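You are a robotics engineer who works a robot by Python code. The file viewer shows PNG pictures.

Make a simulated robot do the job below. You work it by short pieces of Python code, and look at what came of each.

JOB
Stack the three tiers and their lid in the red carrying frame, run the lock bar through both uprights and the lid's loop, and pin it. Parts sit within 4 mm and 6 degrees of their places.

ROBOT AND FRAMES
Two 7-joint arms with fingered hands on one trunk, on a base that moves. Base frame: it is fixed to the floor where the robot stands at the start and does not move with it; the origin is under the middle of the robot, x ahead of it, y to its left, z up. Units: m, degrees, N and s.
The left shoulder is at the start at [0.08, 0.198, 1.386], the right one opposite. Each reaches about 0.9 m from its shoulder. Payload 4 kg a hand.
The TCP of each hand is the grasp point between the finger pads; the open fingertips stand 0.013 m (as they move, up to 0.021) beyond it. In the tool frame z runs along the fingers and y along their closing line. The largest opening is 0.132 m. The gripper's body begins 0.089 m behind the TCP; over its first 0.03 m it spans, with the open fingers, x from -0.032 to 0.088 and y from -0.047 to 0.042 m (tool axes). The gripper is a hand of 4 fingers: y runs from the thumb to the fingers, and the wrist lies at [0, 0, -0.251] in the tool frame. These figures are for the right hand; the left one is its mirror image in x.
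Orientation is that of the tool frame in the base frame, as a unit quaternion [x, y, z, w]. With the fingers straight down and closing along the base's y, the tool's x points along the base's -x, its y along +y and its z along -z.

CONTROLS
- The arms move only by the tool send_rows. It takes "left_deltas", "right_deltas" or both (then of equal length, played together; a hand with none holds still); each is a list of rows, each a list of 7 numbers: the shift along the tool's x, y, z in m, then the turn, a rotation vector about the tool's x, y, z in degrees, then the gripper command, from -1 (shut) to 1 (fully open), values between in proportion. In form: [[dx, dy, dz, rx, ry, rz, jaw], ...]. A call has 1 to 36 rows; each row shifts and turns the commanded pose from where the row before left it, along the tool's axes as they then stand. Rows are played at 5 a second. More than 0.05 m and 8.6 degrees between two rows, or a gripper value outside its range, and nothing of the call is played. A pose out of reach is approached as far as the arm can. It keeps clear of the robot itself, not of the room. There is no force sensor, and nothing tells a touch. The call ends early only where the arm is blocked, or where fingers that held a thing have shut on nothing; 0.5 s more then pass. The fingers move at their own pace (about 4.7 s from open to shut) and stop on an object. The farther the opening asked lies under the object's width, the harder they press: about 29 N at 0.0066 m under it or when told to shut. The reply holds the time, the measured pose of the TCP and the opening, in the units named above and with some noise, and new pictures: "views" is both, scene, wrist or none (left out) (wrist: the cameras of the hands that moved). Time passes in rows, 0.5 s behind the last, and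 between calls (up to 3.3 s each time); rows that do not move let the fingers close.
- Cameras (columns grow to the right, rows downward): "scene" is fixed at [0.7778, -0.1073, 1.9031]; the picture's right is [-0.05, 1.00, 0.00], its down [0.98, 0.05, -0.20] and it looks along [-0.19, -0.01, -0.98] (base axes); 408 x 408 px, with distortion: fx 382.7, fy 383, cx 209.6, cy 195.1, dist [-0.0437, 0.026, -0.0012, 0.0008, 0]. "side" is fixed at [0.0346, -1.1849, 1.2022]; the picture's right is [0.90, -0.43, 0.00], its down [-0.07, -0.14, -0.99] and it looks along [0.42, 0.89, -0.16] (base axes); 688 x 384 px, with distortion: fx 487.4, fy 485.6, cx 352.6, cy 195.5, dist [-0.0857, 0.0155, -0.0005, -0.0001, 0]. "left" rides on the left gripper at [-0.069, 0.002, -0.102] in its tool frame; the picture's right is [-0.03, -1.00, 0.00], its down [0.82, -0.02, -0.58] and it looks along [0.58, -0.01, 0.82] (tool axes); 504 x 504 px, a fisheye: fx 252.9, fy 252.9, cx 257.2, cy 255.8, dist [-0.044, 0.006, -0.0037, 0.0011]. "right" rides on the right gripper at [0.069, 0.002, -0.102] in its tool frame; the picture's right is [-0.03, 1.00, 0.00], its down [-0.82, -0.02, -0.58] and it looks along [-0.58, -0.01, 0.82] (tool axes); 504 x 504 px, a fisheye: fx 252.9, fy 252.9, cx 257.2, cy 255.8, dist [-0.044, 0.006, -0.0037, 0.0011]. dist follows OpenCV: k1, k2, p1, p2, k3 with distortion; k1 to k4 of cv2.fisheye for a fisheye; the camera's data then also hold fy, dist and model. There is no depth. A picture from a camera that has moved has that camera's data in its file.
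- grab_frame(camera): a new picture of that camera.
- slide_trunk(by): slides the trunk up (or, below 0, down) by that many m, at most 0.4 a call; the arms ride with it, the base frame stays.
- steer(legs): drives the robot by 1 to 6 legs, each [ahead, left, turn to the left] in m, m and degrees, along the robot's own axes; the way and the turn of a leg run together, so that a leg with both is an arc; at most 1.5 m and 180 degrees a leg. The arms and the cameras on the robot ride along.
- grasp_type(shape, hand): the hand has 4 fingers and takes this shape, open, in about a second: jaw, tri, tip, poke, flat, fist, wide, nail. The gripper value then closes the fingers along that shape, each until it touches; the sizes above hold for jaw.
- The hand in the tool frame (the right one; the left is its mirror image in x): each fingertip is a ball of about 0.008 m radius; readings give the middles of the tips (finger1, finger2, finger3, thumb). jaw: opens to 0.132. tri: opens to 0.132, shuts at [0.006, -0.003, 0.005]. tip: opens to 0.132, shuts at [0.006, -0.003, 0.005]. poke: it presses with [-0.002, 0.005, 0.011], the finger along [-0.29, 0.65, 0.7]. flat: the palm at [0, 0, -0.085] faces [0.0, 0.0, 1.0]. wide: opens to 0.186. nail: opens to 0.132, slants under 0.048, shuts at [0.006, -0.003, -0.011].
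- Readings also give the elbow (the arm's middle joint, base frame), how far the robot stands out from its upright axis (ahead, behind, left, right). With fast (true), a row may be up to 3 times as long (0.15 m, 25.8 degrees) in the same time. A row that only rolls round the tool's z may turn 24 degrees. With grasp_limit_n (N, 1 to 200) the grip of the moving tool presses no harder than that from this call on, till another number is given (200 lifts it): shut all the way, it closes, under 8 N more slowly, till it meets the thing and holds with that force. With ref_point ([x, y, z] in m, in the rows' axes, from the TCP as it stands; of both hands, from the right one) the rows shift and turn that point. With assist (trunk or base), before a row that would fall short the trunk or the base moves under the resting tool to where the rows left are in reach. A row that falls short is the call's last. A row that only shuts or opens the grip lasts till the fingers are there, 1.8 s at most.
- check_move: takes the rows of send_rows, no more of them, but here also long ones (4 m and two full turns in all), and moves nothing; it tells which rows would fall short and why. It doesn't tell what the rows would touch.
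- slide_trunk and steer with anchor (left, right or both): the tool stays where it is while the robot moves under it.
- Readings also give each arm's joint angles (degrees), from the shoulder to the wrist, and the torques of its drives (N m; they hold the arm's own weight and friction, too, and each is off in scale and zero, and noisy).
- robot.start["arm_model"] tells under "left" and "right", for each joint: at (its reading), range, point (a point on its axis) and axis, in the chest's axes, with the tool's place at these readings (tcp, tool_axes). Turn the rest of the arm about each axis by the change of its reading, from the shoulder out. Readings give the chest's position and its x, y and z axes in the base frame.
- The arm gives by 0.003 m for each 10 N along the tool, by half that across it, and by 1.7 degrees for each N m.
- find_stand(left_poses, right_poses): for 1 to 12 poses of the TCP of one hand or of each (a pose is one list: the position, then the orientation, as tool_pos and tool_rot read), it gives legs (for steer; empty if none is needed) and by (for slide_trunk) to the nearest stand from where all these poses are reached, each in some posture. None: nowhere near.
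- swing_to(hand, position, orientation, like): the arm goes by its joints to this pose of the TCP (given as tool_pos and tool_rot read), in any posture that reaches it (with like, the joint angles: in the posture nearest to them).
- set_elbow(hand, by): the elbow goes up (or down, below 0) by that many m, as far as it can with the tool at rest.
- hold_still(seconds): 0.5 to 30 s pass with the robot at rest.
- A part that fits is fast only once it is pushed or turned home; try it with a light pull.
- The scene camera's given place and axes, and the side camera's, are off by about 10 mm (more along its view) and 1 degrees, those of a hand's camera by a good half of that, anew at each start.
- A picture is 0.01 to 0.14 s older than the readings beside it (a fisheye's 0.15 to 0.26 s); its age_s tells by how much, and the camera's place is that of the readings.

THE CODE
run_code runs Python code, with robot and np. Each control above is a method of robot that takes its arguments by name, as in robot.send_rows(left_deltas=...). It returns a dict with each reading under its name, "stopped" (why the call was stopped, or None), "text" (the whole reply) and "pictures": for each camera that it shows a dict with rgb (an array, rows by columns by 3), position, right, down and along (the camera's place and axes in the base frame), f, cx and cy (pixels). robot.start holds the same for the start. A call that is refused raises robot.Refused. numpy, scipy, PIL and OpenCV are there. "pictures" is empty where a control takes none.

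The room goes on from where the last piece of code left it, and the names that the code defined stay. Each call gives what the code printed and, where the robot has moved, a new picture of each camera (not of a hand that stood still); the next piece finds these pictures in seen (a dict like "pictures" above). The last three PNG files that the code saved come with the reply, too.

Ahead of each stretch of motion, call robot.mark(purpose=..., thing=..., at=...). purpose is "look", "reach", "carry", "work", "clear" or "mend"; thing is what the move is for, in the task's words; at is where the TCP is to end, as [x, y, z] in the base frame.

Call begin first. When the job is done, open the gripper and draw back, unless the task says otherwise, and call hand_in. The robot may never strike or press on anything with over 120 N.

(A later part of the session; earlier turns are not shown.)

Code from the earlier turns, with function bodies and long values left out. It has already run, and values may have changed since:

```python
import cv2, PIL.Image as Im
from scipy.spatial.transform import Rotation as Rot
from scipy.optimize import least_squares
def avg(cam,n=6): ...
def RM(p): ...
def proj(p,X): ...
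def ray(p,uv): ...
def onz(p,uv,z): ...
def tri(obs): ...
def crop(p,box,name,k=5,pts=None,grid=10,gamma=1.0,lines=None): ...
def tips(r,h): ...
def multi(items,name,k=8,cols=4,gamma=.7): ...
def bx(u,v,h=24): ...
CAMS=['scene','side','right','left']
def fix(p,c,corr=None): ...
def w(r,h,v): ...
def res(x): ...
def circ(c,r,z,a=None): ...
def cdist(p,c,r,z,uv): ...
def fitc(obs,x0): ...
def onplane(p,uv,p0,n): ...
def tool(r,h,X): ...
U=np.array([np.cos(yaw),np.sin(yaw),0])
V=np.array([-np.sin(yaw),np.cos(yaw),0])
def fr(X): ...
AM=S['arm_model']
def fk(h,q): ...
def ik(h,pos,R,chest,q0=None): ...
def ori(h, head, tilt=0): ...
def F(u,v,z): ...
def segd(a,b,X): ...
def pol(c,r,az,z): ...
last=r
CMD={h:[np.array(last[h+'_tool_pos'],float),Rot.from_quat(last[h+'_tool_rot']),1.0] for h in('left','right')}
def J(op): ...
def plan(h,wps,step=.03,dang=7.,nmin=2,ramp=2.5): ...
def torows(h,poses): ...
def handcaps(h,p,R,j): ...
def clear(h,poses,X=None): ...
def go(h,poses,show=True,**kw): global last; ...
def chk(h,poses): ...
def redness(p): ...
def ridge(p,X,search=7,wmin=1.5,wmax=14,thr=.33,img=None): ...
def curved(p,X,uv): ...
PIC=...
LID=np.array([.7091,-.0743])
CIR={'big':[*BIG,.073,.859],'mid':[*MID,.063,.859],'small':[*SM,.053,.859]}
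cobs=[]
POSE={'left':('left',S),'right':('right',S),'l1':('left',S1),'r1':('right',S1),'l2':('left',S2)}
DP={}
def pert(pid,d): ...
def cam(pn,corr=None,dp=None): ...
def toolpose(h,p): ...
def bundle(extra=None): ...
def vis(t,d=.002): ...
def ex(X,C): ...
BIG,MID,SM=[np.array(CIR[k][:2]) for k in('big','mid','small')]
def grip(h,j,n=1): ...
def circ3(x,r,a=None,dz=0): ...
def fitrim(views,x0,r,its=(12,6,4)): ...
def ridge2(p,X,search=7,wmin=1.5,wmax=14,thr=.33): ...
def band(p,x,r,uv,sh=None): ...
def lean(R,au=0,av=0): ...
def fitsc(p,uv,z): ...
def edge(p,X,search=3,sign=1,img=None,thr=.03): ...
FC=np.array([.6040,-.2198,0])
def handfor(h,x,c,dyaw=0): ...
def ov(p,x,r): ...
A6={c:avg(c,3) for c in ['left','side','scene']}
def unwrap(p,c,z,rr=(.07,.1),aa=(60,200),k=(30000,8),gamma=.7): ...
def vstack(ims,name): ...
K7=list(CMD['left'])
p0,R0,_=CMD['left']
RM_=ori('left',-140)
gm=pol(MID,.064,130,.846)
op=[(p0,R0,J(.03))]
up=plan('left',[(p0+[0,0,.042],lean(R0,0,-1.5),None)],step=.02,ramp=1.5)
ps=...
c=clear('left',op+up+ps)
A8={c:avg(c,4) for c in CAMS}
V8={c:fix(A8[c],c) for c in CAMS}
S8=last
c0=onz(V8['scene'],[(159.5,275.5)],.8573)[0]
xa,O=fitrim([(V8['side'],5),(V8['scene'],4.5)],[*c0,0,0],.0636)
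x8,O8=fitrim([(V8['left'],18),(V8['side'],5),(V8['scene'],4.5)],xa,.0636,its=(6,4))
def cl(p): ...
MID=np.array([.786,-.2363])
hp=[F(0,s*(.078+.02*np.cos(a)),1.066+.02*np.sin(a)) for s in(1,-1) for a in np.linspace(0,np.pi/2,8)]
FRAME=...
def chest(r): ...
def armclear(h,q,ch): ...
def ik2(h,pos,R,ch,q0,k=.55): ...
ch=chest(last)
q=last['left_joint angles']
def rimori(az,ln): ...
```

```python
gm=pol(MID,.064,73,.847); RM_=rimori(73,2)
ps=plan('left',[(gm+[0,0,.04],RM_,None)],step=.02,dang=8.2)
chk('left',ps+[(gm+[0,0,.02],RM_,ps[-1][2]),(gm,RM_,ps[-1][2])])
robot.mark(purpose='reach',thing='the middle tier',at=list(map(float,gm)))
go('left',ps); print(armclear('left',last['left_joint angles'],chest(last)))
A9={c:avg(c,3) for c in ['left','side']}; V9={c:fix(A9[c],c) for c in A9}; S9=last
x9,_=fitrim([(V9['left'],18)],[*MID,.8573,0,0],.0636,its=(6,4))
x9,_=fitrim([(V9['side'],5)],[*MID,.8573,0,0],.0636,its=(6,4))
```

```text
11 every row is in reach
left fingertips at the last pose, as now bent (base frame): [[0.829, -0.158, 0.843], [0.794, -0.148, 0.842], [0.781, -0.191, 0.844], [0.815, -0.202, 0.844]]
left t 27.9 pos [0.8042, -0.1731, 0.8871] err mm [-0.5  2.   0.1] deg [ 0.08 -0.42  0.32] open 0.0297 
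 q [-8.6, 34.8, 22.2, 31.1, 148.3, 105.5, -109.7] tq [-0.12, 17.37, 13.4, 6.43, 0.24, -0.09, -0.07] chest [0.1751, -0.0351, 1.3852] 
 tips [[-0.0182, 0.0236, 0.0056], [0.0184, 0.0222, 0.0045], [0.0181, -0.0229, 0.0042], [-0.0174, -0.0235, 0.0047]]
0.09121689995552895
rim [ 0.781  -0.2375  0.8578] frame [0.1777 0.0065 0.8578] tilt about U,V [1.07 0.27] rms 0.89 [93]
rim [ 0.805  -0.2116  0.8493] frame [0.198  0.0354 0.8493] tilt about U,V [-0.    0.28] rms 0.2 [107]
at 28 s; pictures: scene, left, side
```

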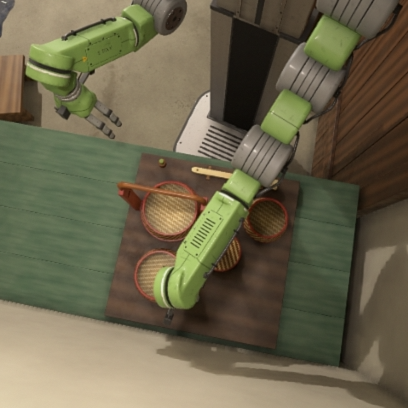

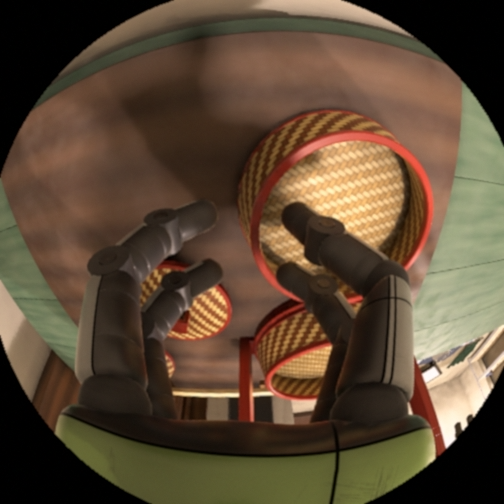

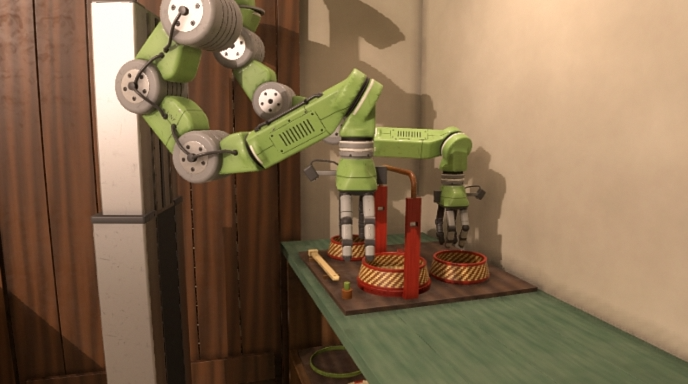

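```python
A9['scene']=avg('scene',4)
print('side diff',np.abs(A9['side']['rgb'][255:285,432:490].astype(float)-A8['side']['rgb'][255:285,432:490]).mean(), cv2.phaseCorrelate(A9['side']['rgb'][253:287,430:492].mean(2),A8['side']['rgb'][253:287,430:492].mean(2)))
PIC.update({'l8':('left',A8['left']),'l9':('left',A9['left']),'sc8':('scene',A8['scene']),'sd8':('side',A8['side'])}); POSE.update({'l8':('left',S8),'l9':('left',S9)})
CIR['mid2']=np.array([*MID,.0636,.8573]); CIR['big2']=np.array([.6035,-.219,.074,.866])
for pn in('l8','l9','sc8','sd8'):
    for cn in('mid2','big2'):
        c=CIR[cn]; L=pn[0]=='l'; uv=ridge(cam(pn),circ(c[:2],c[2],c[3]),search=7 if L else 2,wmax=14 if L else 4.5,thr=.33 if pn!='sc8' else .22); 
        if len(uv)>8: cobs.append((pn,cn,uv))
def ex(X,C): return [(C['big'][3]-C['mid'][3])/.0002,(C['small'][3]-C['mid'][3])/.0002,(C['big'][2]+C['small'][2]-2*C['mid'][2])/.0002,(C['mid2'][2]-C['mid'][2])/.0001,(C['mid2'][3]-C['mid'][3])/.0002,(C['big2'][2]-C['big'][2])/.0001]
bundle(ex)
crop(cam('l9'),(120,90,450,420),'a.png',4,gamma=.7,grid=20,pts=np.vstack([o[2] for o in cobs if o[0]=='l9']),lines=[proj(cam('l9'),circ(CIR[k][:2],CIR[k][2],CIR[k][3])) for k in('mid2','big2')])
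```

```text
side diff 1.8565134099616858 ((0.006308550014683334, -0.026096851063321935), 0.9840925492754702)
right right [-0.018   0.0745  0.0069] [ 0.2868 -1.7354]
right right [-0.018  -0.0745  0.0069] [-1.2064 -0.7947]
left left [0.018  0.0745 0.0069] [-0.0431 -2.3508]
left left [-0.018  -0.0745  0.0069] [0.1586 1.2532]
l2 l2 [0.018  0.0265 0.0063] [ 0.1344 -1.8447]
l2 l2 [ 0.018  -0.0265  0.0063] [ 1.9153 -0.7345]
scene big 0.0 0.09; scene mid 0.01 0.12; scene small 0.2 0.21; side mid -0.2 0.23; side small -0.23 0.28; l1 small 0.05 0.34; l2 big -0.03 0.45; l2 mid 0.1 0.34; l2 small -0.1 0.44; right mid -0.2 0.25; l3 small -0.01 0.44; l3 mid -0.1 0.64; l8 mid2 0.23 0.81; l8 big2 -0.08 1.13; l9 mid2 -0.04 0.54; l9 big2 0.03 0.43; sc8 mid2 0.04 0.26; sc8 big2 0.18 0.25; sd8 mid2 -0.17 0.21; sd8 big2 -0.09 0.36; 
cost 189.79346142525117
scene [-0.0009 -0.002  -0.0012  0.007   0.0078 -0.0037]
side [-0.0015  0.008  -0.0037  0.0093  0.0029 -0.0071]
right [-0.0066 -0.0033  0.0038 -0.0056 -0.0016 -0.0094]
left [ 0.0054 -0.0058 -0.0033 -0.0205 -0.0011 -0.0086]
left [-0.0001 -0.0001  0.0004 -0.     -0.0007 -0.0007]
right [ 0.0003  0.0003 -0.0007 -0.0001 -0.0005 -0.    ]
l1 [-0.0009  0.0014  0.0011  0.0009  0.0005 -0.0009]
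r1 [ 0.0001 -0.0001 -0.0007  0.0005 -0.0001  0.0004]
l2 [-0.0013 -0.0006  0.0017  0.0016  0.0019 -0.001 ]
l3 [ 0.0008 -0.0013 -0.0013 -0.0001 -0.0012  0.0021]
l8 [-0.0006 -0.0005 -0.0006  0.0004  0.0009 -0.0032]
l9 [ 0.0023  0.001   0.0005 -0.0006  0.0027  0.026 ]
FR [ 0.4296 -0.3222  0.8078]
FL [0.492  0.1528 0.8077]
BR [ 0.9047 -0.3846  0.8078]
hole [ 0.4799 -0.1511  0.8274]
pin [ 0.4637 -0.2566  0.8445]
BL [0.9672 0.0905 0.8079]
big [0.8561 0.0048 0.074  0.8579]
mid [ 0.8352 -0.19    0.0636  0.8579]
small [0.6146 0.0518 0.0532 0.8579]
mid2 [ 0.7849 -0.2366  0.0636  0.8581]
big2 [ 0.6032 -0.2179  0.074   0.8661]
at 28 s; pictures: a.png
```

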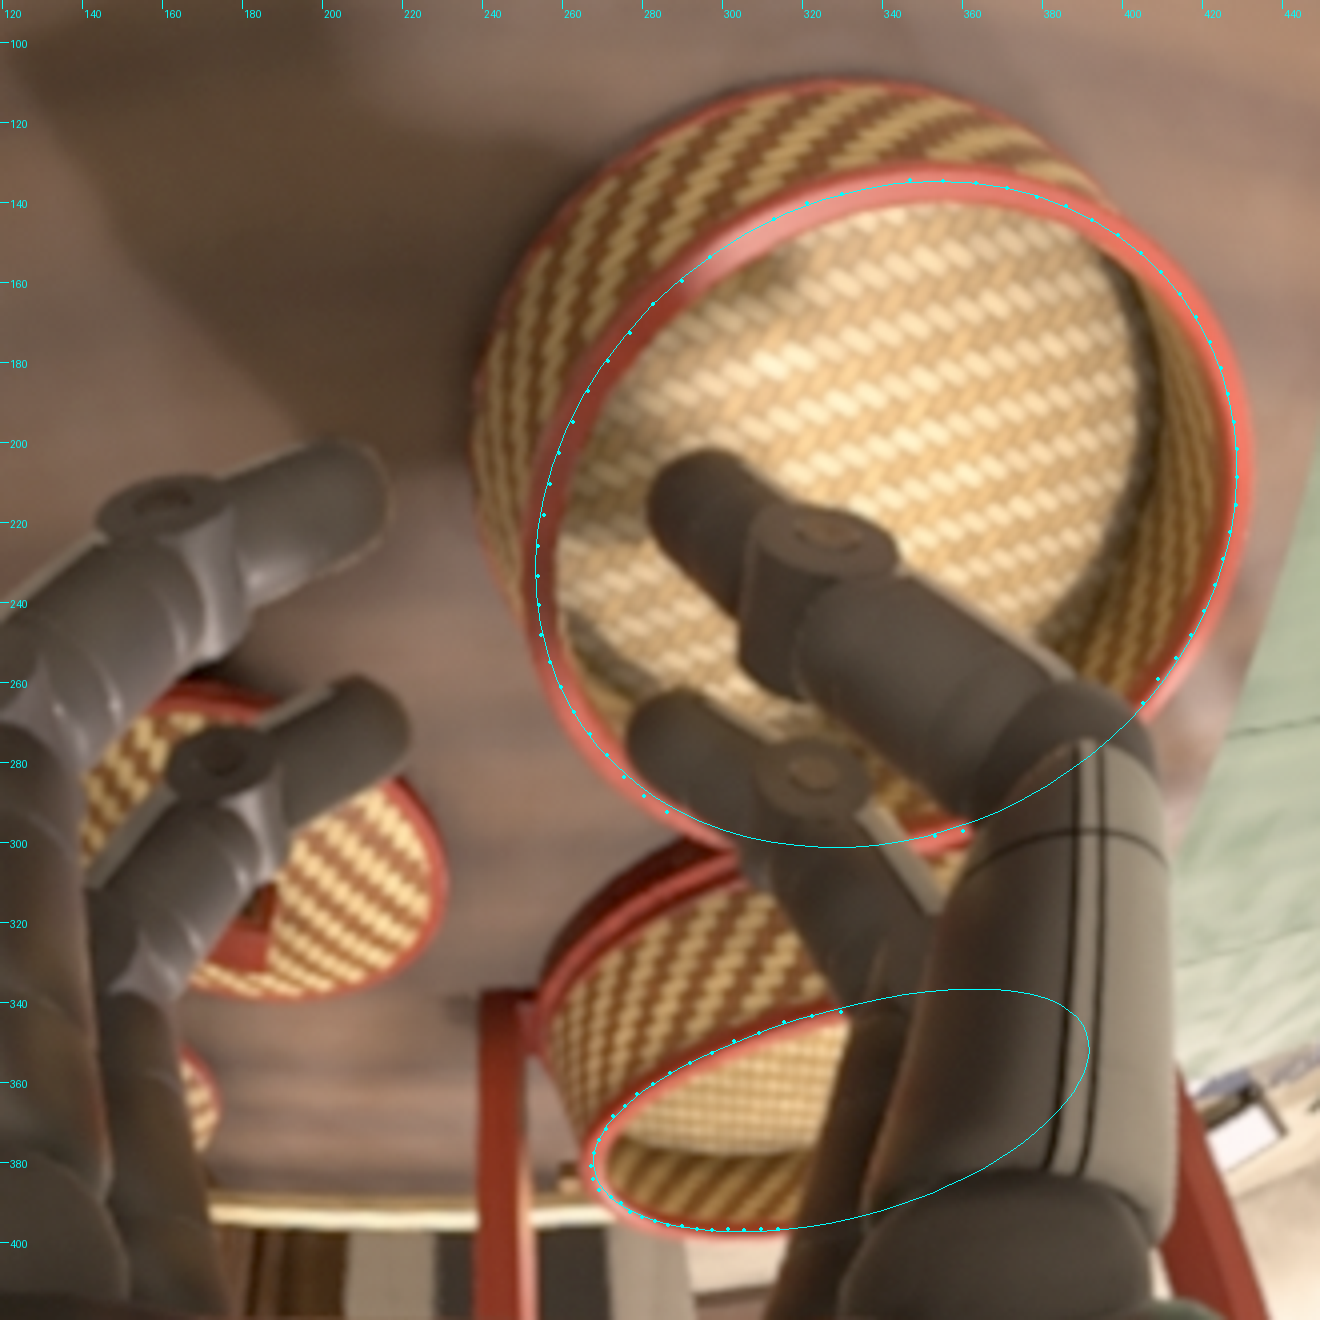

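```python
B=avg('left',3); print(B['age_s'],B['position'],B['along'],A9['left']['position'],A9['left']['along'])
print(cv2.phaseCorrelate(A9['left']['rgb'][300:415,200:320].mean(2),B['rgb'][300:415,200:320].mean(2)))
_=fitrim([(fix(B,'left'),18)],[*MID,.8573,0,0],.0636,its=(6,4))
```

```text
0.209 [ 0.8691 -0.1879  0.9901] [-0.5591  0.1259 -0.8195] [ 0.8691 -0.1879  0.9901] [-0.5591  0.1259 -0.8195]
((-0.01640818300152347, -0.0033144383860630455), 1.007243261008655)
rim [ 0.7811 -0.2373  0.858 ] frame [0.1778 0.0067 0.858 ] tilt about U,V [1.01 0.4 ] rms 0.9 [93]
at 28 s; pictures: none, as the robot has not moved
```

```python
del PIC['l9'],POSE['l9'],DP['l9']; cobs=[o for o in cobs if o[0]!='l9']
MID=np.array([.7848,-.2366]); gm=pol(MID,.064,73,.847)+[0,-.001,0]
ps=plan('left',[(gm,RM_,J(.026))],step=.014)
go('left',ps+[(gm,RM_,-1.)]*2,grasp_limit_n=20); print(armclear('left',last['left_joint angles'],chest(last)))
A10={c:avg(c,3) for c in ['left','side']}; V10={c:fix(A10[c],c) for c in A10}; K10=list(CMD['left'])
x10,_=fitrim([(V10['left'],22)],[*MID,.859,0,0],.0636)
multi([(A9['side'],(425,240,495,290)),(A10['side'],(425,240,495,290))],'a.png',k=11,cols=2)
```

```text
left t 31.8 pos [0.8034, -0.1752, 0.8477] err mm [-0.1  1.2  0.7] deg [ 0.16 -0.67  0.33] open 0.0015 
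 q [-8.8, 40.4, 12.8, 27.4, 152.8, 95.3, -105.0] tq [-0.66, 18.59, 13.56, 6.46, 0.2, 0.01, -0.08] chest [0.1752, -0.035, 1.3852] 
 tips [[-0.018, 0.0071, 0.0042], [0.0179, 0.007, 0.005], [0.018, -0.0076, 0.0051], [-0.0183, -0.0079, 0.0044]]
0.07924428387705701
rim [ 0.7854 -0.2363  0.8626] frame [0.182  0.0083 0.8626] tilt about U,V [-0.93  0.8 ] rms 0.8 [96]
at 32 s; pictures: scene, left, side, a.png
```

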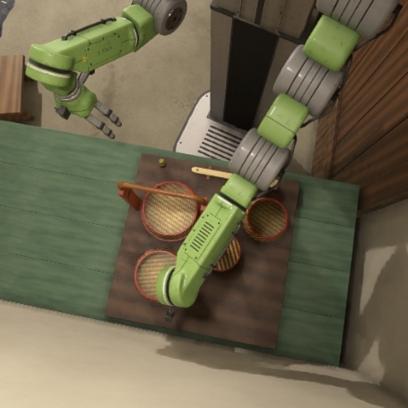

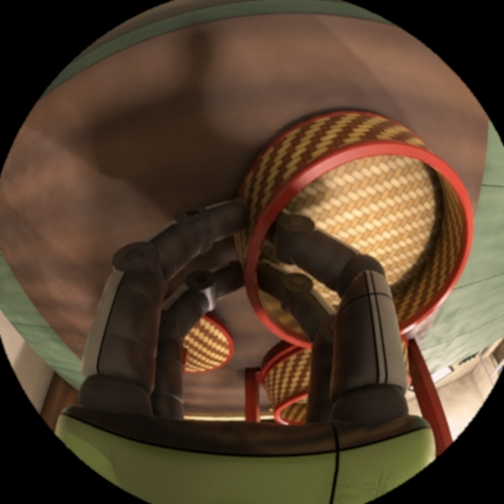

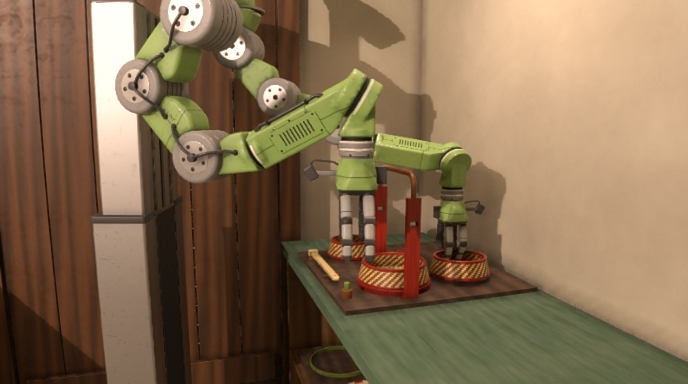

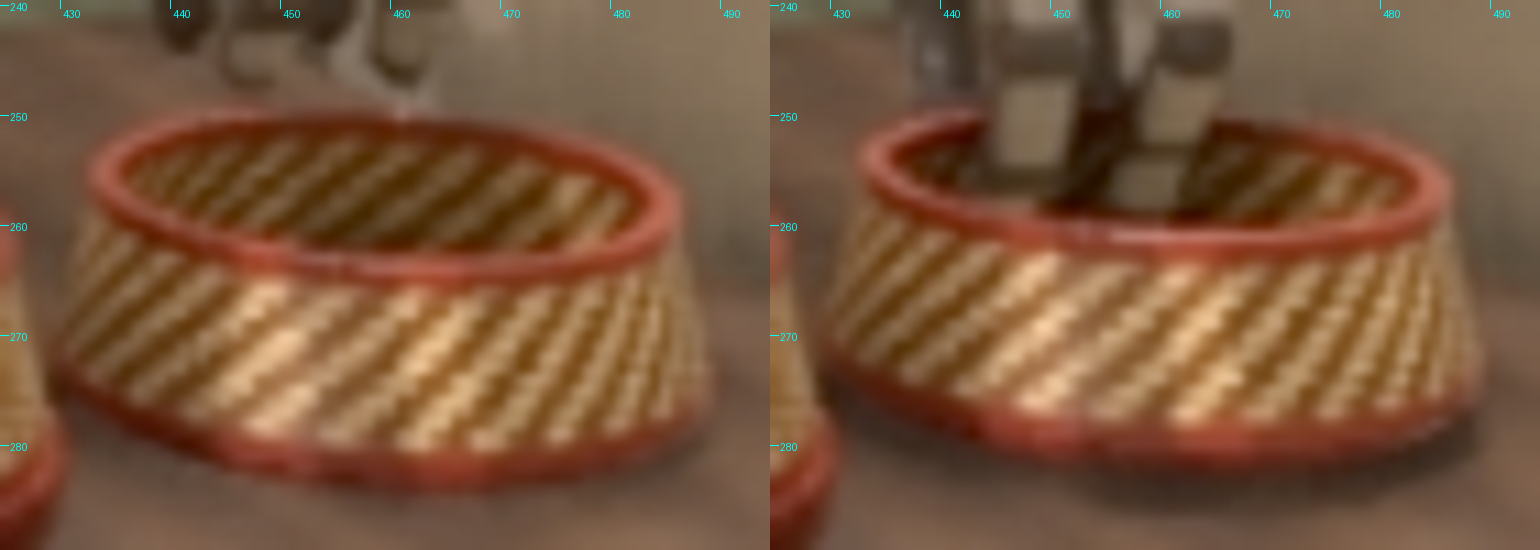

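```python
FC=np.array([.6036,-.2188,0])
a=np.radians(73); xm=np.r_[.7852,-.2368,.8612,np.radians(2.8)*np.array([-np.sin(a),np.cos(a)])]
W=[(CMD['left'][0]+[0,.004,.035],None,None)]+[handfor('left',xm,F(u,v,z),az-73) for u,v,z,az in[(.168,.075,.93,86),(.10,.175,.94,116),(0,.218,.94,146),(-.09,.178,.94,165),(-.122,.10,.938,172.2),(-.10,.03,.936,172.2),(-.055,.002,.933,172.2),(-.015,0,.928,172.2),(0,0,.922,172.2)]]
ps=plan('left',W,step=.026,ramp=3.5); ps+=ps[-1:]
UP=FRAME[FRAME[:,2]<1.0]; cen=CMD['left'][1].inv().apply(xm[:3]-CMD['left'][0])
c=clear('left',ps); ct=np.array([np.linalg.norm((UP-(q[0]+q[1].apply(cen)))[:,:2],axis=1).min()-.076 for q in ps]); print(c.round(3),ct.round(3)); chk('left',ps)
assert c.min()>.01 and ct.min()>.012
robot.mark(purpose='carry',thing='the middle tier',at=list(map(float,ps[-1][0]-[0,0,.01])))
go('left',ps)
A11={c:avg(c,5) for c in CAMS}; V11={c:fix(A11[c],c) for c in CAMS}
xa,O=fitrim([(V11['side'],5),(V11['scene'],4.5)],[*F(0,0,.922),0,0],.0636)
x11,_=fitrim([(V11['left'],22)],xa,.0636)
multi([(V11['scene'],(125,160,215,250),O[-1][1]),(V11['side'],(348,215,438,305))],'a.png',k=9,cols=2)
unwrap(V11['left'],FC,.868,rr=(.062,.092)).save('b.png'); print(fr(V11['left']['position']))
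```

```text
[0.121 0.121 0.119 0.111 0.103 0.096 0.089 0.085 0.084 0.085 0.084 0.083 0.084 0.089 0.093 0.096 0.097 0.098 0.099 0.103 0.107 0.112 0.118 0.122
 0.119 0.112 0.107 0.1   0.088 0.073 0.052 0.038 0.03  0.03 ] [0.109 0.108 0.106 0.096 0.085 0.075 0.066 0.056 0.048 0.04  0.035 0.031 0.029 0.029 0.033 0.038 0.037 0.033 0.03  0.029 0.029 0.028 0.029 0.03
 0.027 0.025 0.026 0.027 0.023 0.018 0.015 0.015 0.015 0.015]
34 every row is in reach
left fingertips at the last pose, as now bent (base frame): [[0.535, -0.191, 0.906], [0.531, -0.227, 0.906], [0.546, -0.229, 0.906], [0.55, -0.193, 0.906]]
left t 39.8 pos [0.5406, -0.2096, 0.9103] err mm [ 0.2  0.7 -0.6] deg [-0.15 -0.22  0.26] open 0.0016 
 q [-34.0, -6.7, 37.5, 79.1, 124.7, 142.5, -7.4] tq [-0.28, 10.09, 11.93, 6.3, 0.05, -0.08, -0.09] chest [0.1724, -0.0349, 1.3851] 
 tips [[-0.018, 0.0071, 0.0042], [0.0179, 0.007, 0.005], [0.018, -0.0076, 0.0051], [-0.0177, -0.0066, 0.0048]]
rim [ 0.6035 -0.2172  0.9231] frame [-0.0003  0.0015  0.9231] tilt about U,V [-0.53  0.19] rms 0.18 [30, 3]
rim [ 0.6046 -0.2151  0.9229] frame [0.0005 0.0038 0.9229] tilt about U,V [-0.72 -0.25] rms 0.75 [100]
[[-0.0606  0.0779  1.011 ]]
at 40 s; pictures: scene, left, side, a.png, b.png
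```

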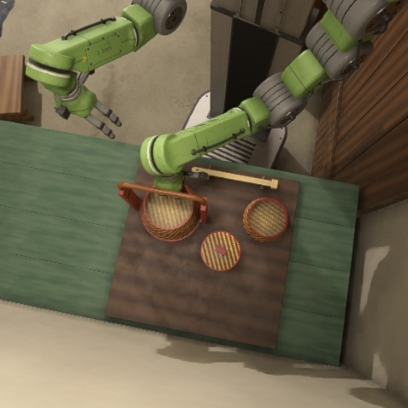

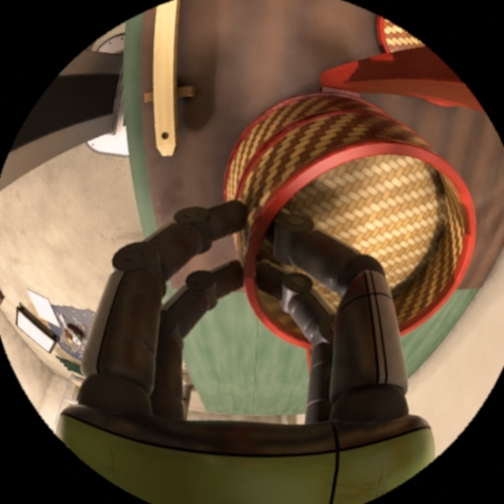

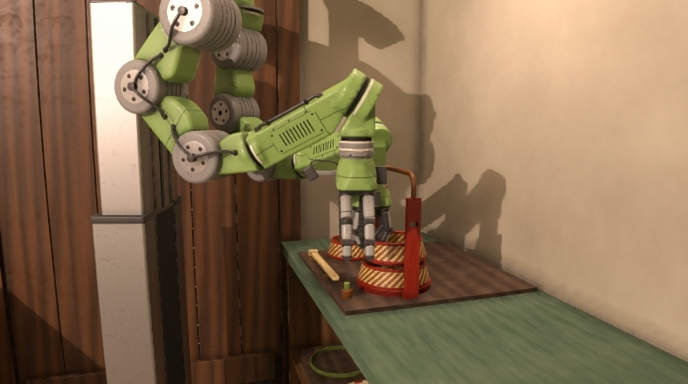

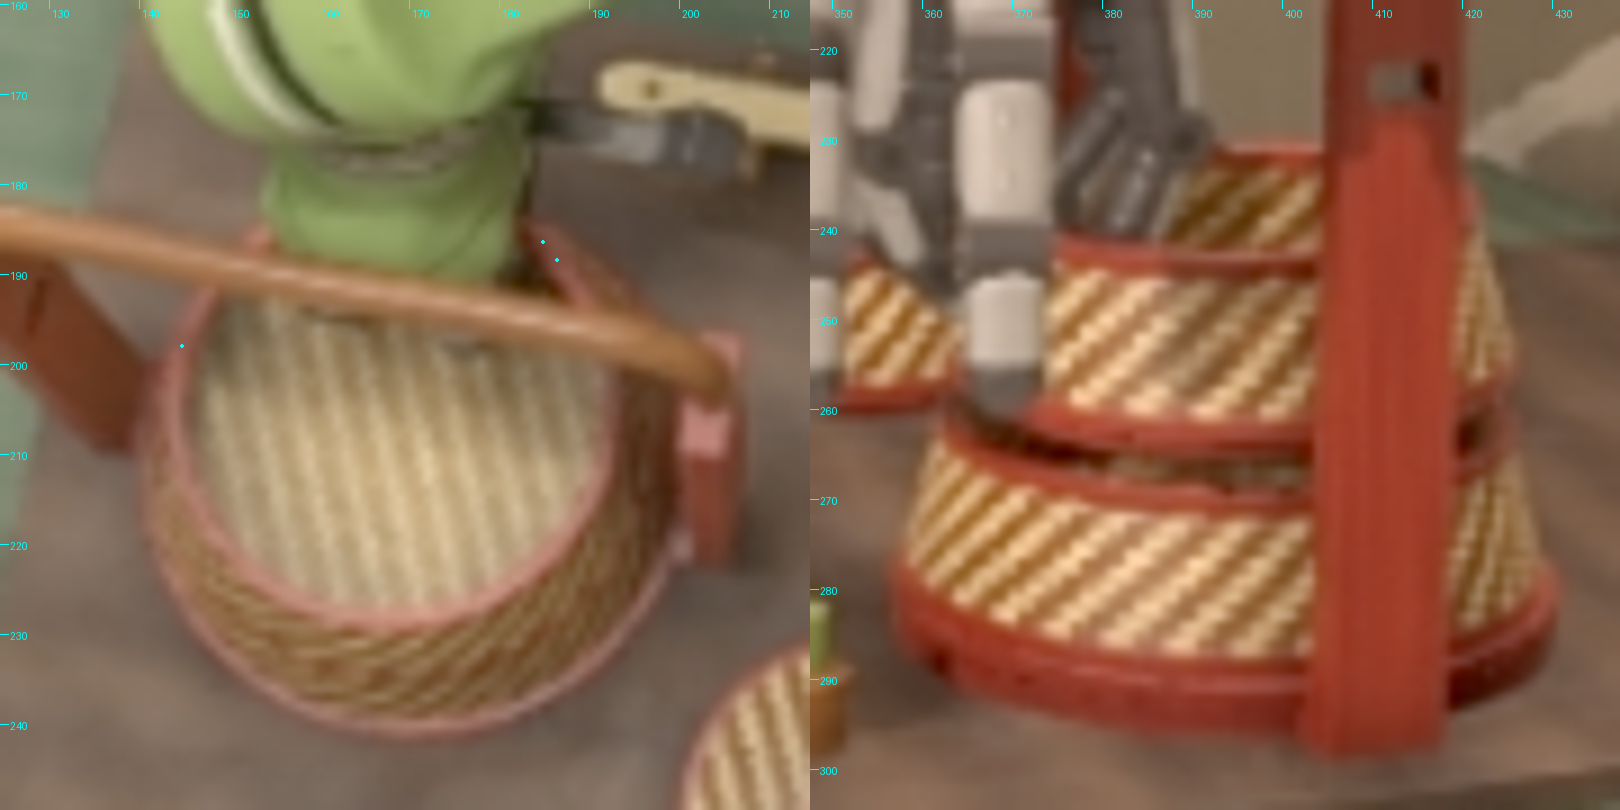

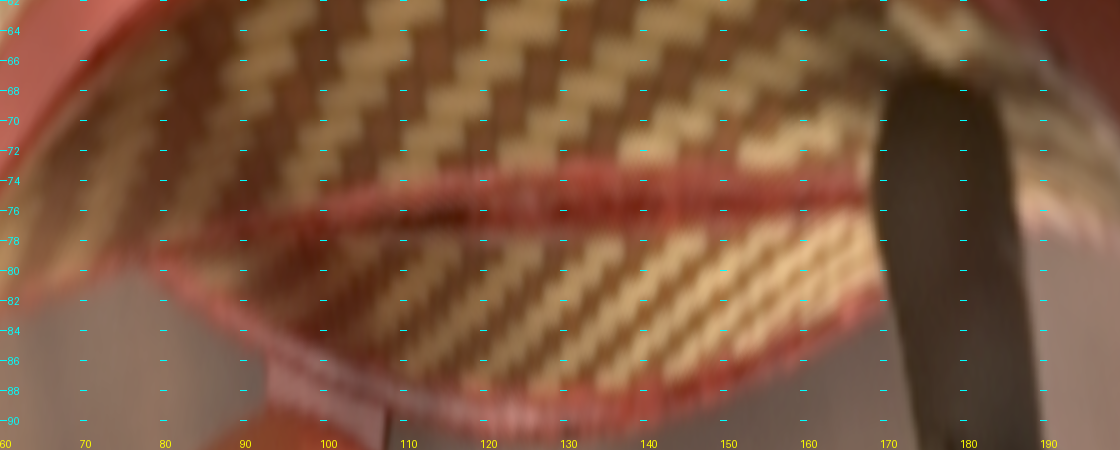

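```python
xm=np.r_[F(.0004,.0017,.923),np.radians(-.6)*U[:2]+np.radians(-.2)*V[:2]]
ps=plan('left',[handfor('left',xm,F(0,0,.919)),handfor('left',xm,F(0,0,.9108))],step=.005,ramp=1.5); ps+=ps[-1:]
go('left',ps)
A12={c:avg(c,6) for c in ['left','side']}; V12={c:fix(A12[c],c) for c in A12}
x12,_=fitrim([(V12['left'],22)],[*F(0,0,.912),0,0],.0636)
crop(V12['side'],(348,225,438,305),'a.png',12,gamma=.6)
unwrap(V12['left'],FC,.868,rr=(.062,.092)).save('b.png')
```

```text
left t 40.9 pos [0.5401, -0.211, 0.9] err mm [0.3 0.8 1.1] deg [-0.03 -0.15  0.09] open 0.0019 
 q [-34.4, -5.3, 35.3, 78.3, 126.1, 140.2, -5.4] tq [-0.07, 9.51, 10.7, 5.59, -0.01, -0.1, -0.08] chest [0.172, -0.0346, 1.3852] 
 tips [[-0.018, 0.0071, 0.0042], [0.018, 0.007, 0.0045], [0.018, -0.0076, 0.0051], [-0.0177, -0.0066, 0.0048]]
rim [ 0.6042 -0.2175  0.9128] frame [0.0004 0.0013 0.9128] tilt about U,V [0.04 0.19] rms 0.68 [100]
at 41 s; pictures: scene, left, side, a.png, b.png
```

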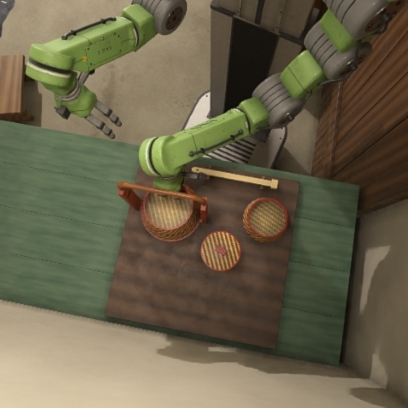

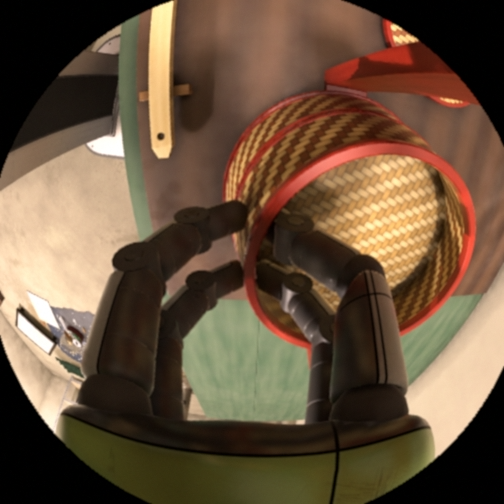

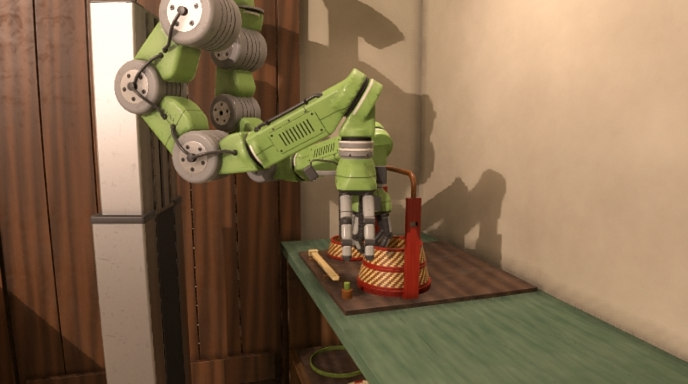

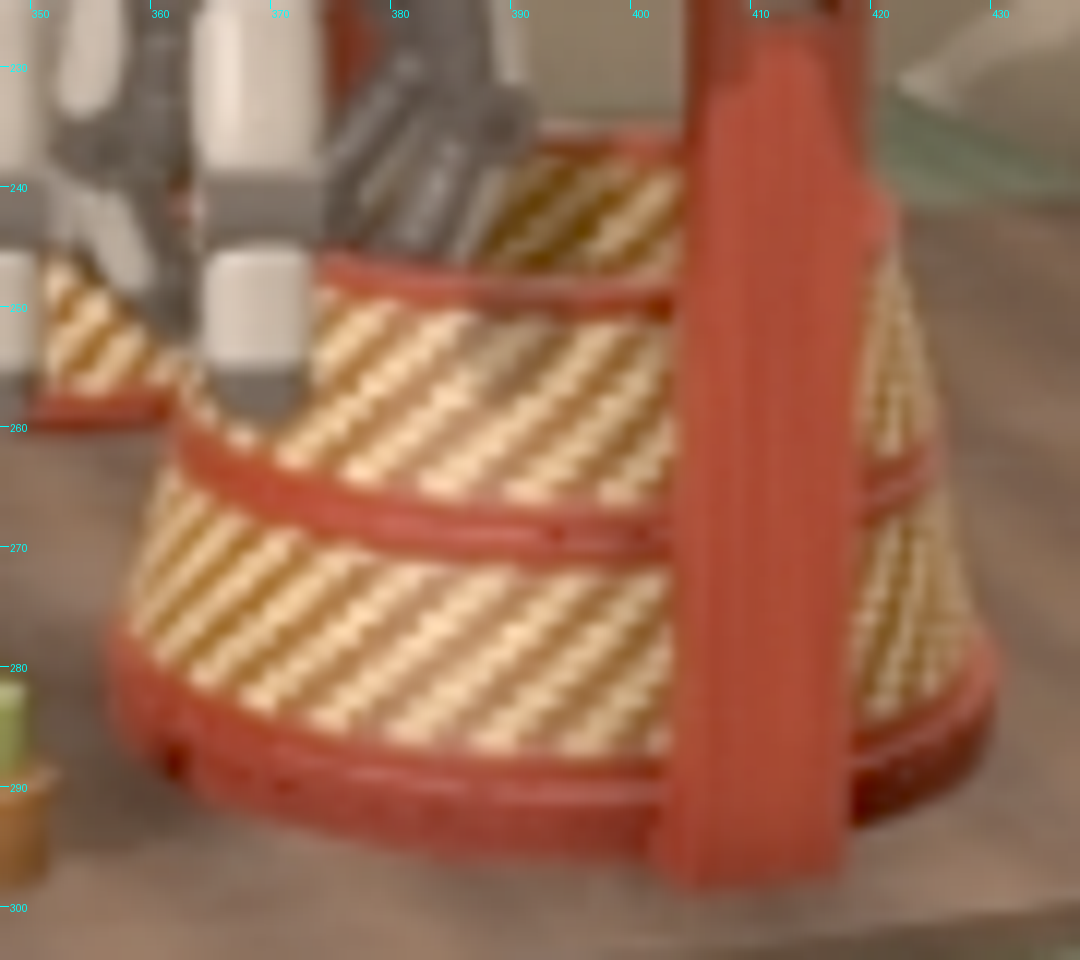

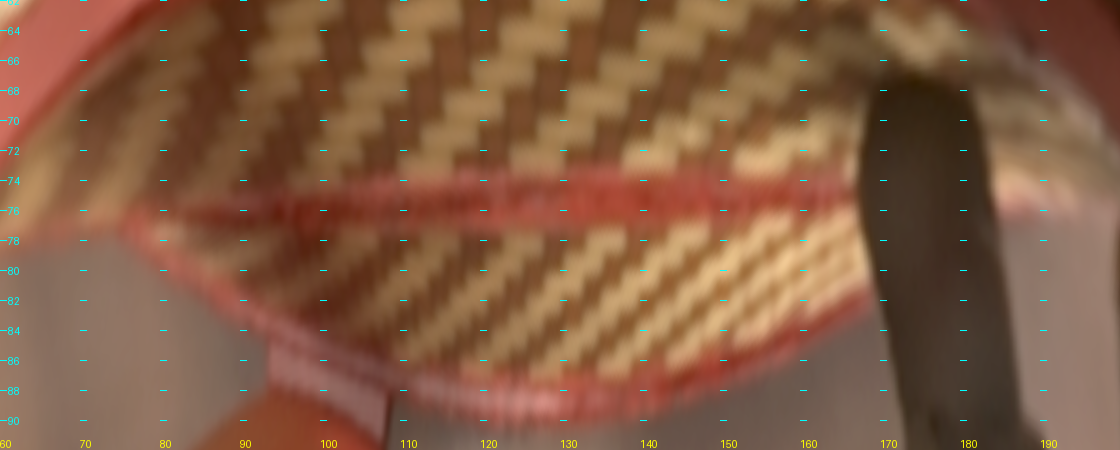

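```python
K=list(CMD['left']); p0,R0,_=K
SM=CIR['small'][:2]; RS=rimori(172.2,8); gs=pol(SM,.0538,172.2,.8465)+[0,-.0007,0]
op=[(p0,R0,J(.03))]; CMD['left'][2]=J(.03)
up=plan('left',[(p0+[0,0,.04],lean(R0,0,-5),None)],step=.02,ramp=1.5); CMD['left']=list(up[-1])
ps=plan('left',[(F(-.105,.07,.955),rimori(172.2,5),None),(F(-.105,.18,.935),RS,None),(gs+[.002,0,.04],RS,None)],step=.032); ps+=ps[-1:]
CMD['left']=K
c=clear('left',op+up+ps); print(c.round(3)); chk('left',op+up+ps); assert c.min()>.012
robot.mark(purpose='clear',thing='the middle tier',at=list(map(float,up[-1][0])))
go('left',op+up)
robot.mark(purpose='reach',thing='the smallest tier',at=list(map(float,gs)))
go('left',ps)
A13={c:avg(c,4) for c in CAMS}; V13={c:fix(A13[c],c) for c in CAMS}; S13=last
xa,O=fitrim([(V13['side'],5),(V13['scene'],4.5)],[*F(0,0,.912),0,0],.0636)
x13,_=fitrim([(V13['left'],18)],[*SM,.858,0,0],.0532)
multi([(V13['scene'],(115,160,215,250),O[-1][1],[proj(V13['scene'],circ(FC,.0636,.912))]),(V13['side'],(348,215,438,305))],'a.png',k=8,cols=2)
```

```text
[0.027 0.035 0.041 0.04  0.046 0.05  0.046 0.048 0.05  0.052 0.063 0.081 0.098 0.116 0.128 0.133 0.133]
17 every row is in reach
left fingertips at the last pose, as now bent (base frame): [[0.559, 0.077, 0.88], [0.554, 0.042, 0.881], [0.569, 0.04, 0.882], [0.572, 0.075, 0.882]]
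left t 43.2 pos [0.5387, -0.2108, 0.9384] err mm [-1.1  1.  -0.5] deg [-0.12 -0.42  0.14] open 0.0309 
 q [-37.0, -9.9, 42.4, 81.6, 117.7, 145.6, -8.6] tq [-0.06, 9.46, 11.52, 5.84, -0.07, -0.03, -0.12] chest [0.172, -0.0348, 1.3851] 
 tips [[-0.0182, 0.0228, 0.005], [0.018, 0.0236, 0.005], [0.0186, -0.0233, 0.0047], [-0.0178, -0.0234, 0.0046]]
left t 46.6 pos [0.5629, 0.0584, 0.8865] err mm [-0.4  0.  -0. ] deg [ 0.17 -0.63  0.09] open 0.0309 
 q [6.4, -40.1, 34.3, 111.7, 137.5, 120.4, -33.7] tq [-0.67, 1.46, 7.44, 6.27, 0.04, -0.09, -0.06] chest [0.1735, -0.0333, 1.3849] 
 tips [[-0.0182, 0.0228, 0.005], [0.018, 0.0236, 0.005], [0.0186, -0.0233, 0.0047], [-0.0178, -0.0234, 0.0046]]
rim [ 0.603  -0.2187  0.911 ] frame [-0.0007  0.      0.911 ] tilt about U,V [0.31 1.13] rms 0.26 [36, 29]
rim [0.6159 0.0517 0.8585] frame [-0.0245  0.2697  0.8585] tilt about U,V [-1.81  0.15] rms 0.82 [90]
at 47 s; pictures: scene, left, side, a.png
```

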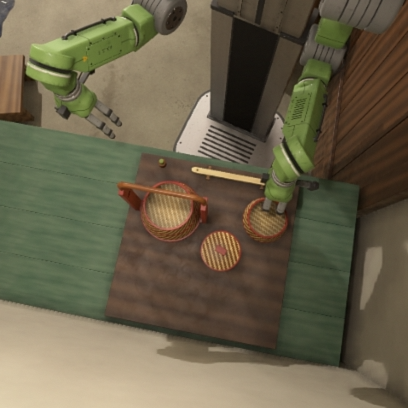

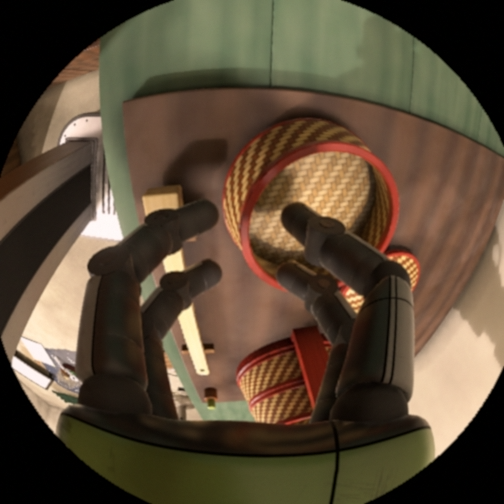

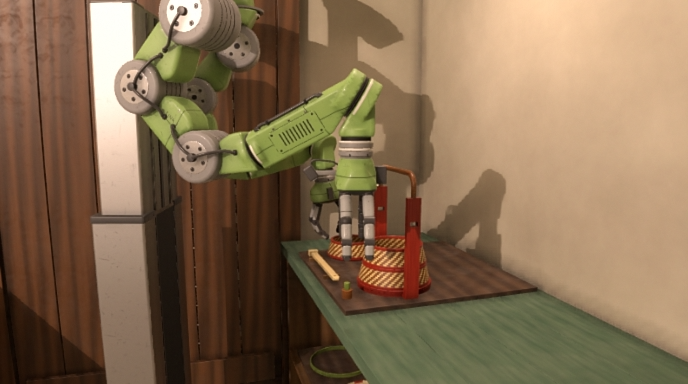

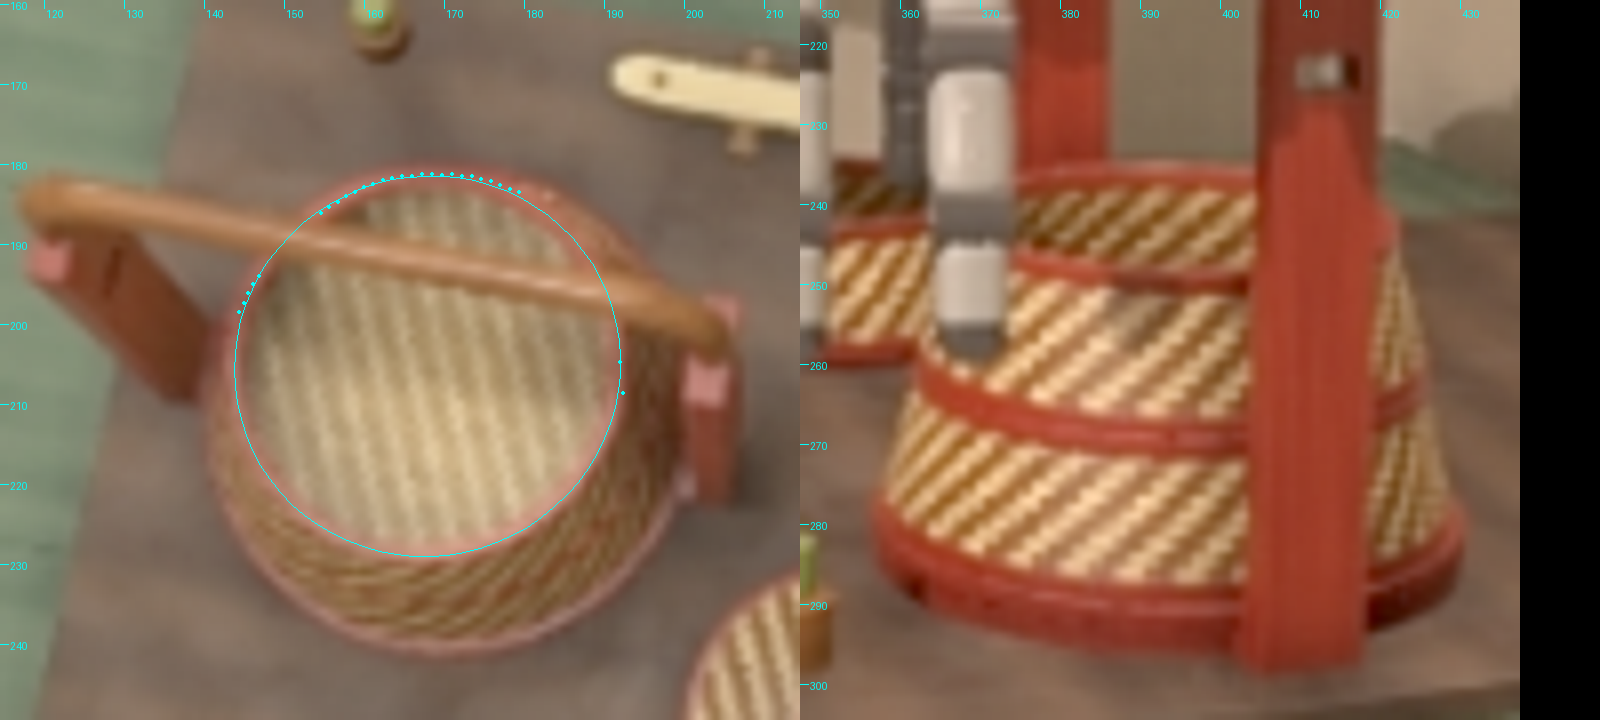

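```python
ps=plan('left',[(gs,RS,J(.026))],step=.014)
go('left',ps+[(gs,RS,-1.)]*2,grasp_limit_n=15)
A14={c:avg(c,4) for c in ['left','side','scene']}; V14={c:fix(A14[c],c) for c in A14}
x14,_=fitrim([(V14['left'],22)],[*SM,.860,0,0],.0532)
multi([(A13['side'],(320,225,380,270)),(A14['side'],(320,225,380,270))],'a.png',k=12,cols=2)
```

```text
left t 49.6 pos [0.5611, 0.0592, 0.8435] err mm [-0.2  0.8 -3. ] deg [ 0.12 -0.38 -0.08] open 0.0022 
 q [6.2, -37.8, 28.4, 108.6, 142.8, 110.7, -28.0] tq [-0.4, 1.42, 7.65, 6.74, 0.04, -0.21, -0.11] chest [0.1737, -0.0334, 1.3849] 
 tips [[-0.018, 0.0083, 0.0046], [0.0182, 0.0077, 0.0045], [0.0179, -0.0082, 0.0042], [-0.0185, -0.0084, 0.0047]]
rim [0.6135 0.0531 0.8661] frame [-0.0271  0.2707  0.8661] tilt about U,V [-2.04 -5.56] rms 0.83 [97]
at 50 s; pictures: scene, left, side, a.png
```

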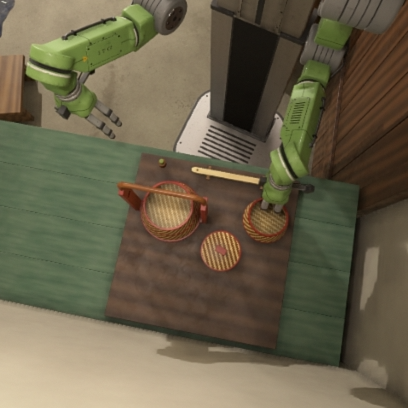

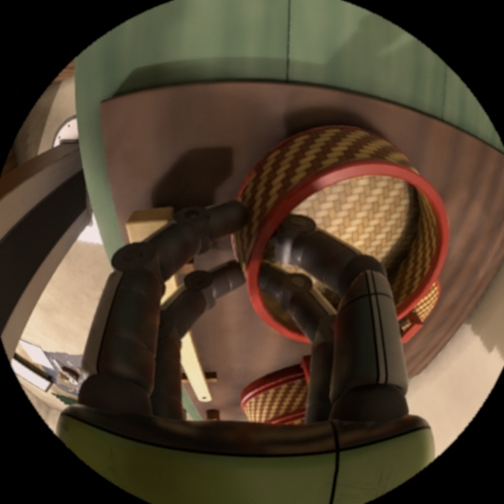

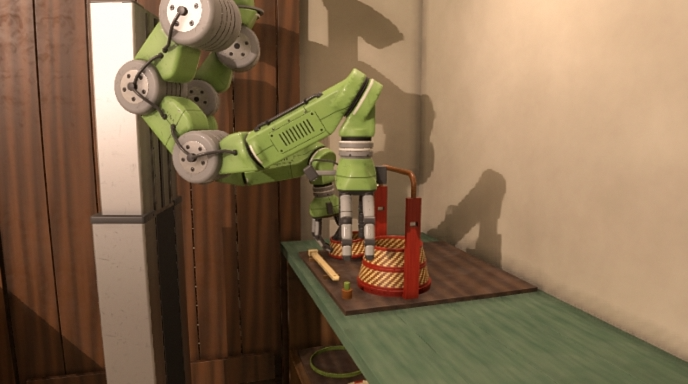

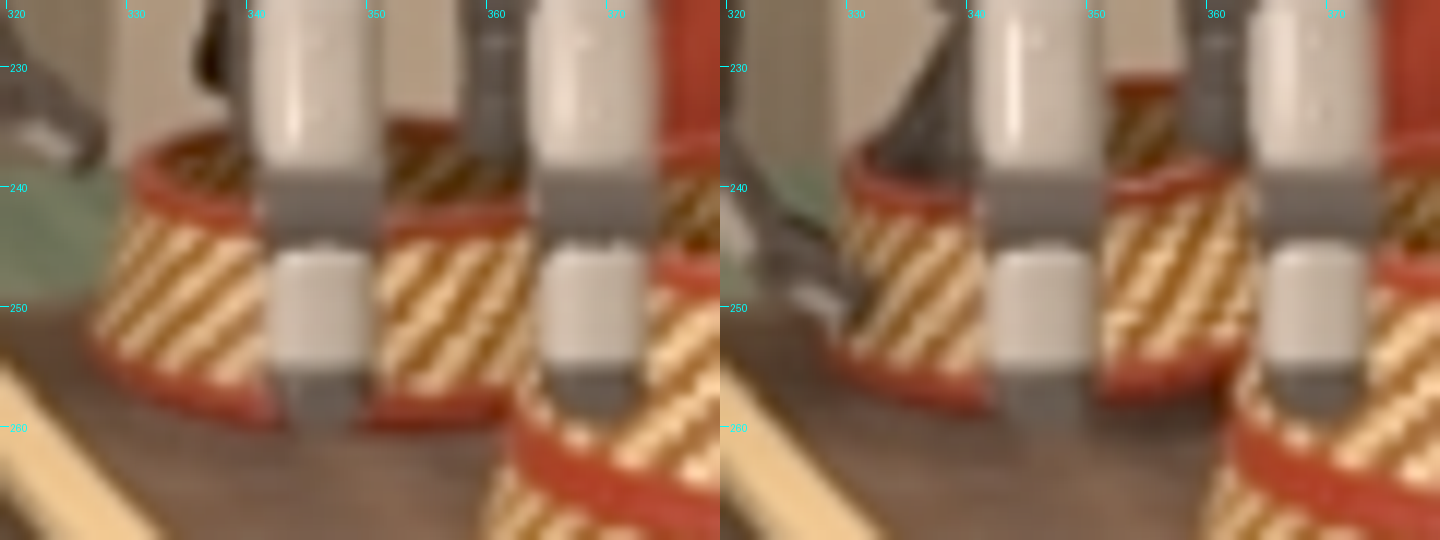

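```python
xm=np.r_[.6132,.0522,.8665,np.radians(-6.5)*V[:2]]
def hf(xm,c,res):
    dR=Rot.from_rotvec(np.radians(-res)*V)*Rot.from_rotvec([xm[3],xm[4],0]).inv(); return np.array(c)+dR.apply(CMD['left'][0]-xm[:3]),dR*CMD['left'][1],None
W=[(CMD['left'][0]+[-.003,-.002,.04],None,None)]+[hf(xm,F(u,v,z),t) for u,v,z,t in[(-.06,.225,.96,6),(-.10,.16,.985,5),(-.112,.09,.987,4),(-.09,.025,.985,3),(-.045,.001,.98,3),(-.015,0,.975,3),(-.003,0,.9715,3)]]
ps=plan('left',W,step=.024,ramp=3.5); ps+=ps[-1:]
cen=CMD['left'][1].inv().apply(xm[:3]-CMD['left'][0])
def boxclear(q):
    T_=q[1].inv().apply(FRAME-q[0]); d=np.maximum(np.abs(T_-[0,0,-.1135])-[.035,.047,.0245],0); return np.linalg.norm(d,axis=1).min()-.0055
c=clear('left',ps); ct=np.array([np.linalg.norm((UP-(q[0]+q[1].apply(cen)))[:,:2],axis=1).min()-.066 for q in ps]); print(c.round(3),ct.round(3),[round(boxclear(q),4) for q in ps[-4:]]); chk('left',ps)
assert c.min()>.01 and ct.min()>.012 and min(map(boxclear,ps))>.006
robot.mark(purpose='carry',thing='the smallest tier',at=list(map(float,ps[-1][0]-[0,0,.01])))
go('left',ps)
A15={c:avg(c,5) for c in CAMS}; V15={c:fix(A15[c],c) for c in CAMS}
x0_=np.r_[F(-.003,0,.9715),np.radians(-3)*V[:2]]
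x15,_=fitrim([(V15['left'],22)],x0_,.0532)
multi([(V15['scene'],(125,160,215,250),None,[proj(V15['scene'],circ3(x15,.0532))]),(V15['side'],(348,195,438,285),None,[proj(V15['side'],circ3(x15,.0532))])],'a.png',k=9,cols=2)
unwrap(V15['left'],FC,.914,rr=(.052,.082)).save('b.png'); print(fr(V15['left']['position']))
```

```text
[0.134 0.134 0.133 0.13  0.121 0.113 0.108 0.107 0.108 0.108 0.111 0.114 0.113 0.107 0.103 0.1   0.082 0.061 0.044 0.033 0.028 0.028] [0.101 0.1   0.099 0.091 0.079 0.067 0.055 0.046 0.04  0.033 0.03  0.03  0.029 0.028 0.03  0.033 0.031 0.028 0.025 0.025 0.025 0.025] [np.float64(0.0337), np.float64(0.0208), np.float64(0.0146), np.float64(0.0146)]
22 every row is in reach
left fingertips at the last pose, as now bent (base frame): [[0.542, -0.193, 0.949], [0.537, -0.229, 0.949], [0.552, -0.231, 0.951], [0.557, -0.195, 0.95]]
left t 54.7 pos [0.5467, -0.2125, 0.9552] err mm [-0.9 -0.4  0.5] deg [ 0.02 -0.46  0.34] open 0.0021 
 q [-36.2, -10.3, 45.5, 80.3, 116.2, 147.3, -10.7] tq [-0.34, 9.22, 12.18, 6.63, -0.07, -0.15, -0.08] chest [0.1731, -0.0337, 1.3878] 
 tips [[-0.018, 0.0083, 0.0046], [0.0182, 0.0077, 0.0045], [0.0179, -0.0082, 0.0042], [-0.0185, -0.0084, 0.0047]]
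rim [ 0.5994 -0.2151  0.9736] frame [-0.0046  0.0031  0.9736] tilt about U,V [-1.73 -3.64] rms 1.35 [97]
[[-0.0643  0.0763  1.0559]]
at 55 s; pictures: scene, left, side, a.png, b.png
```

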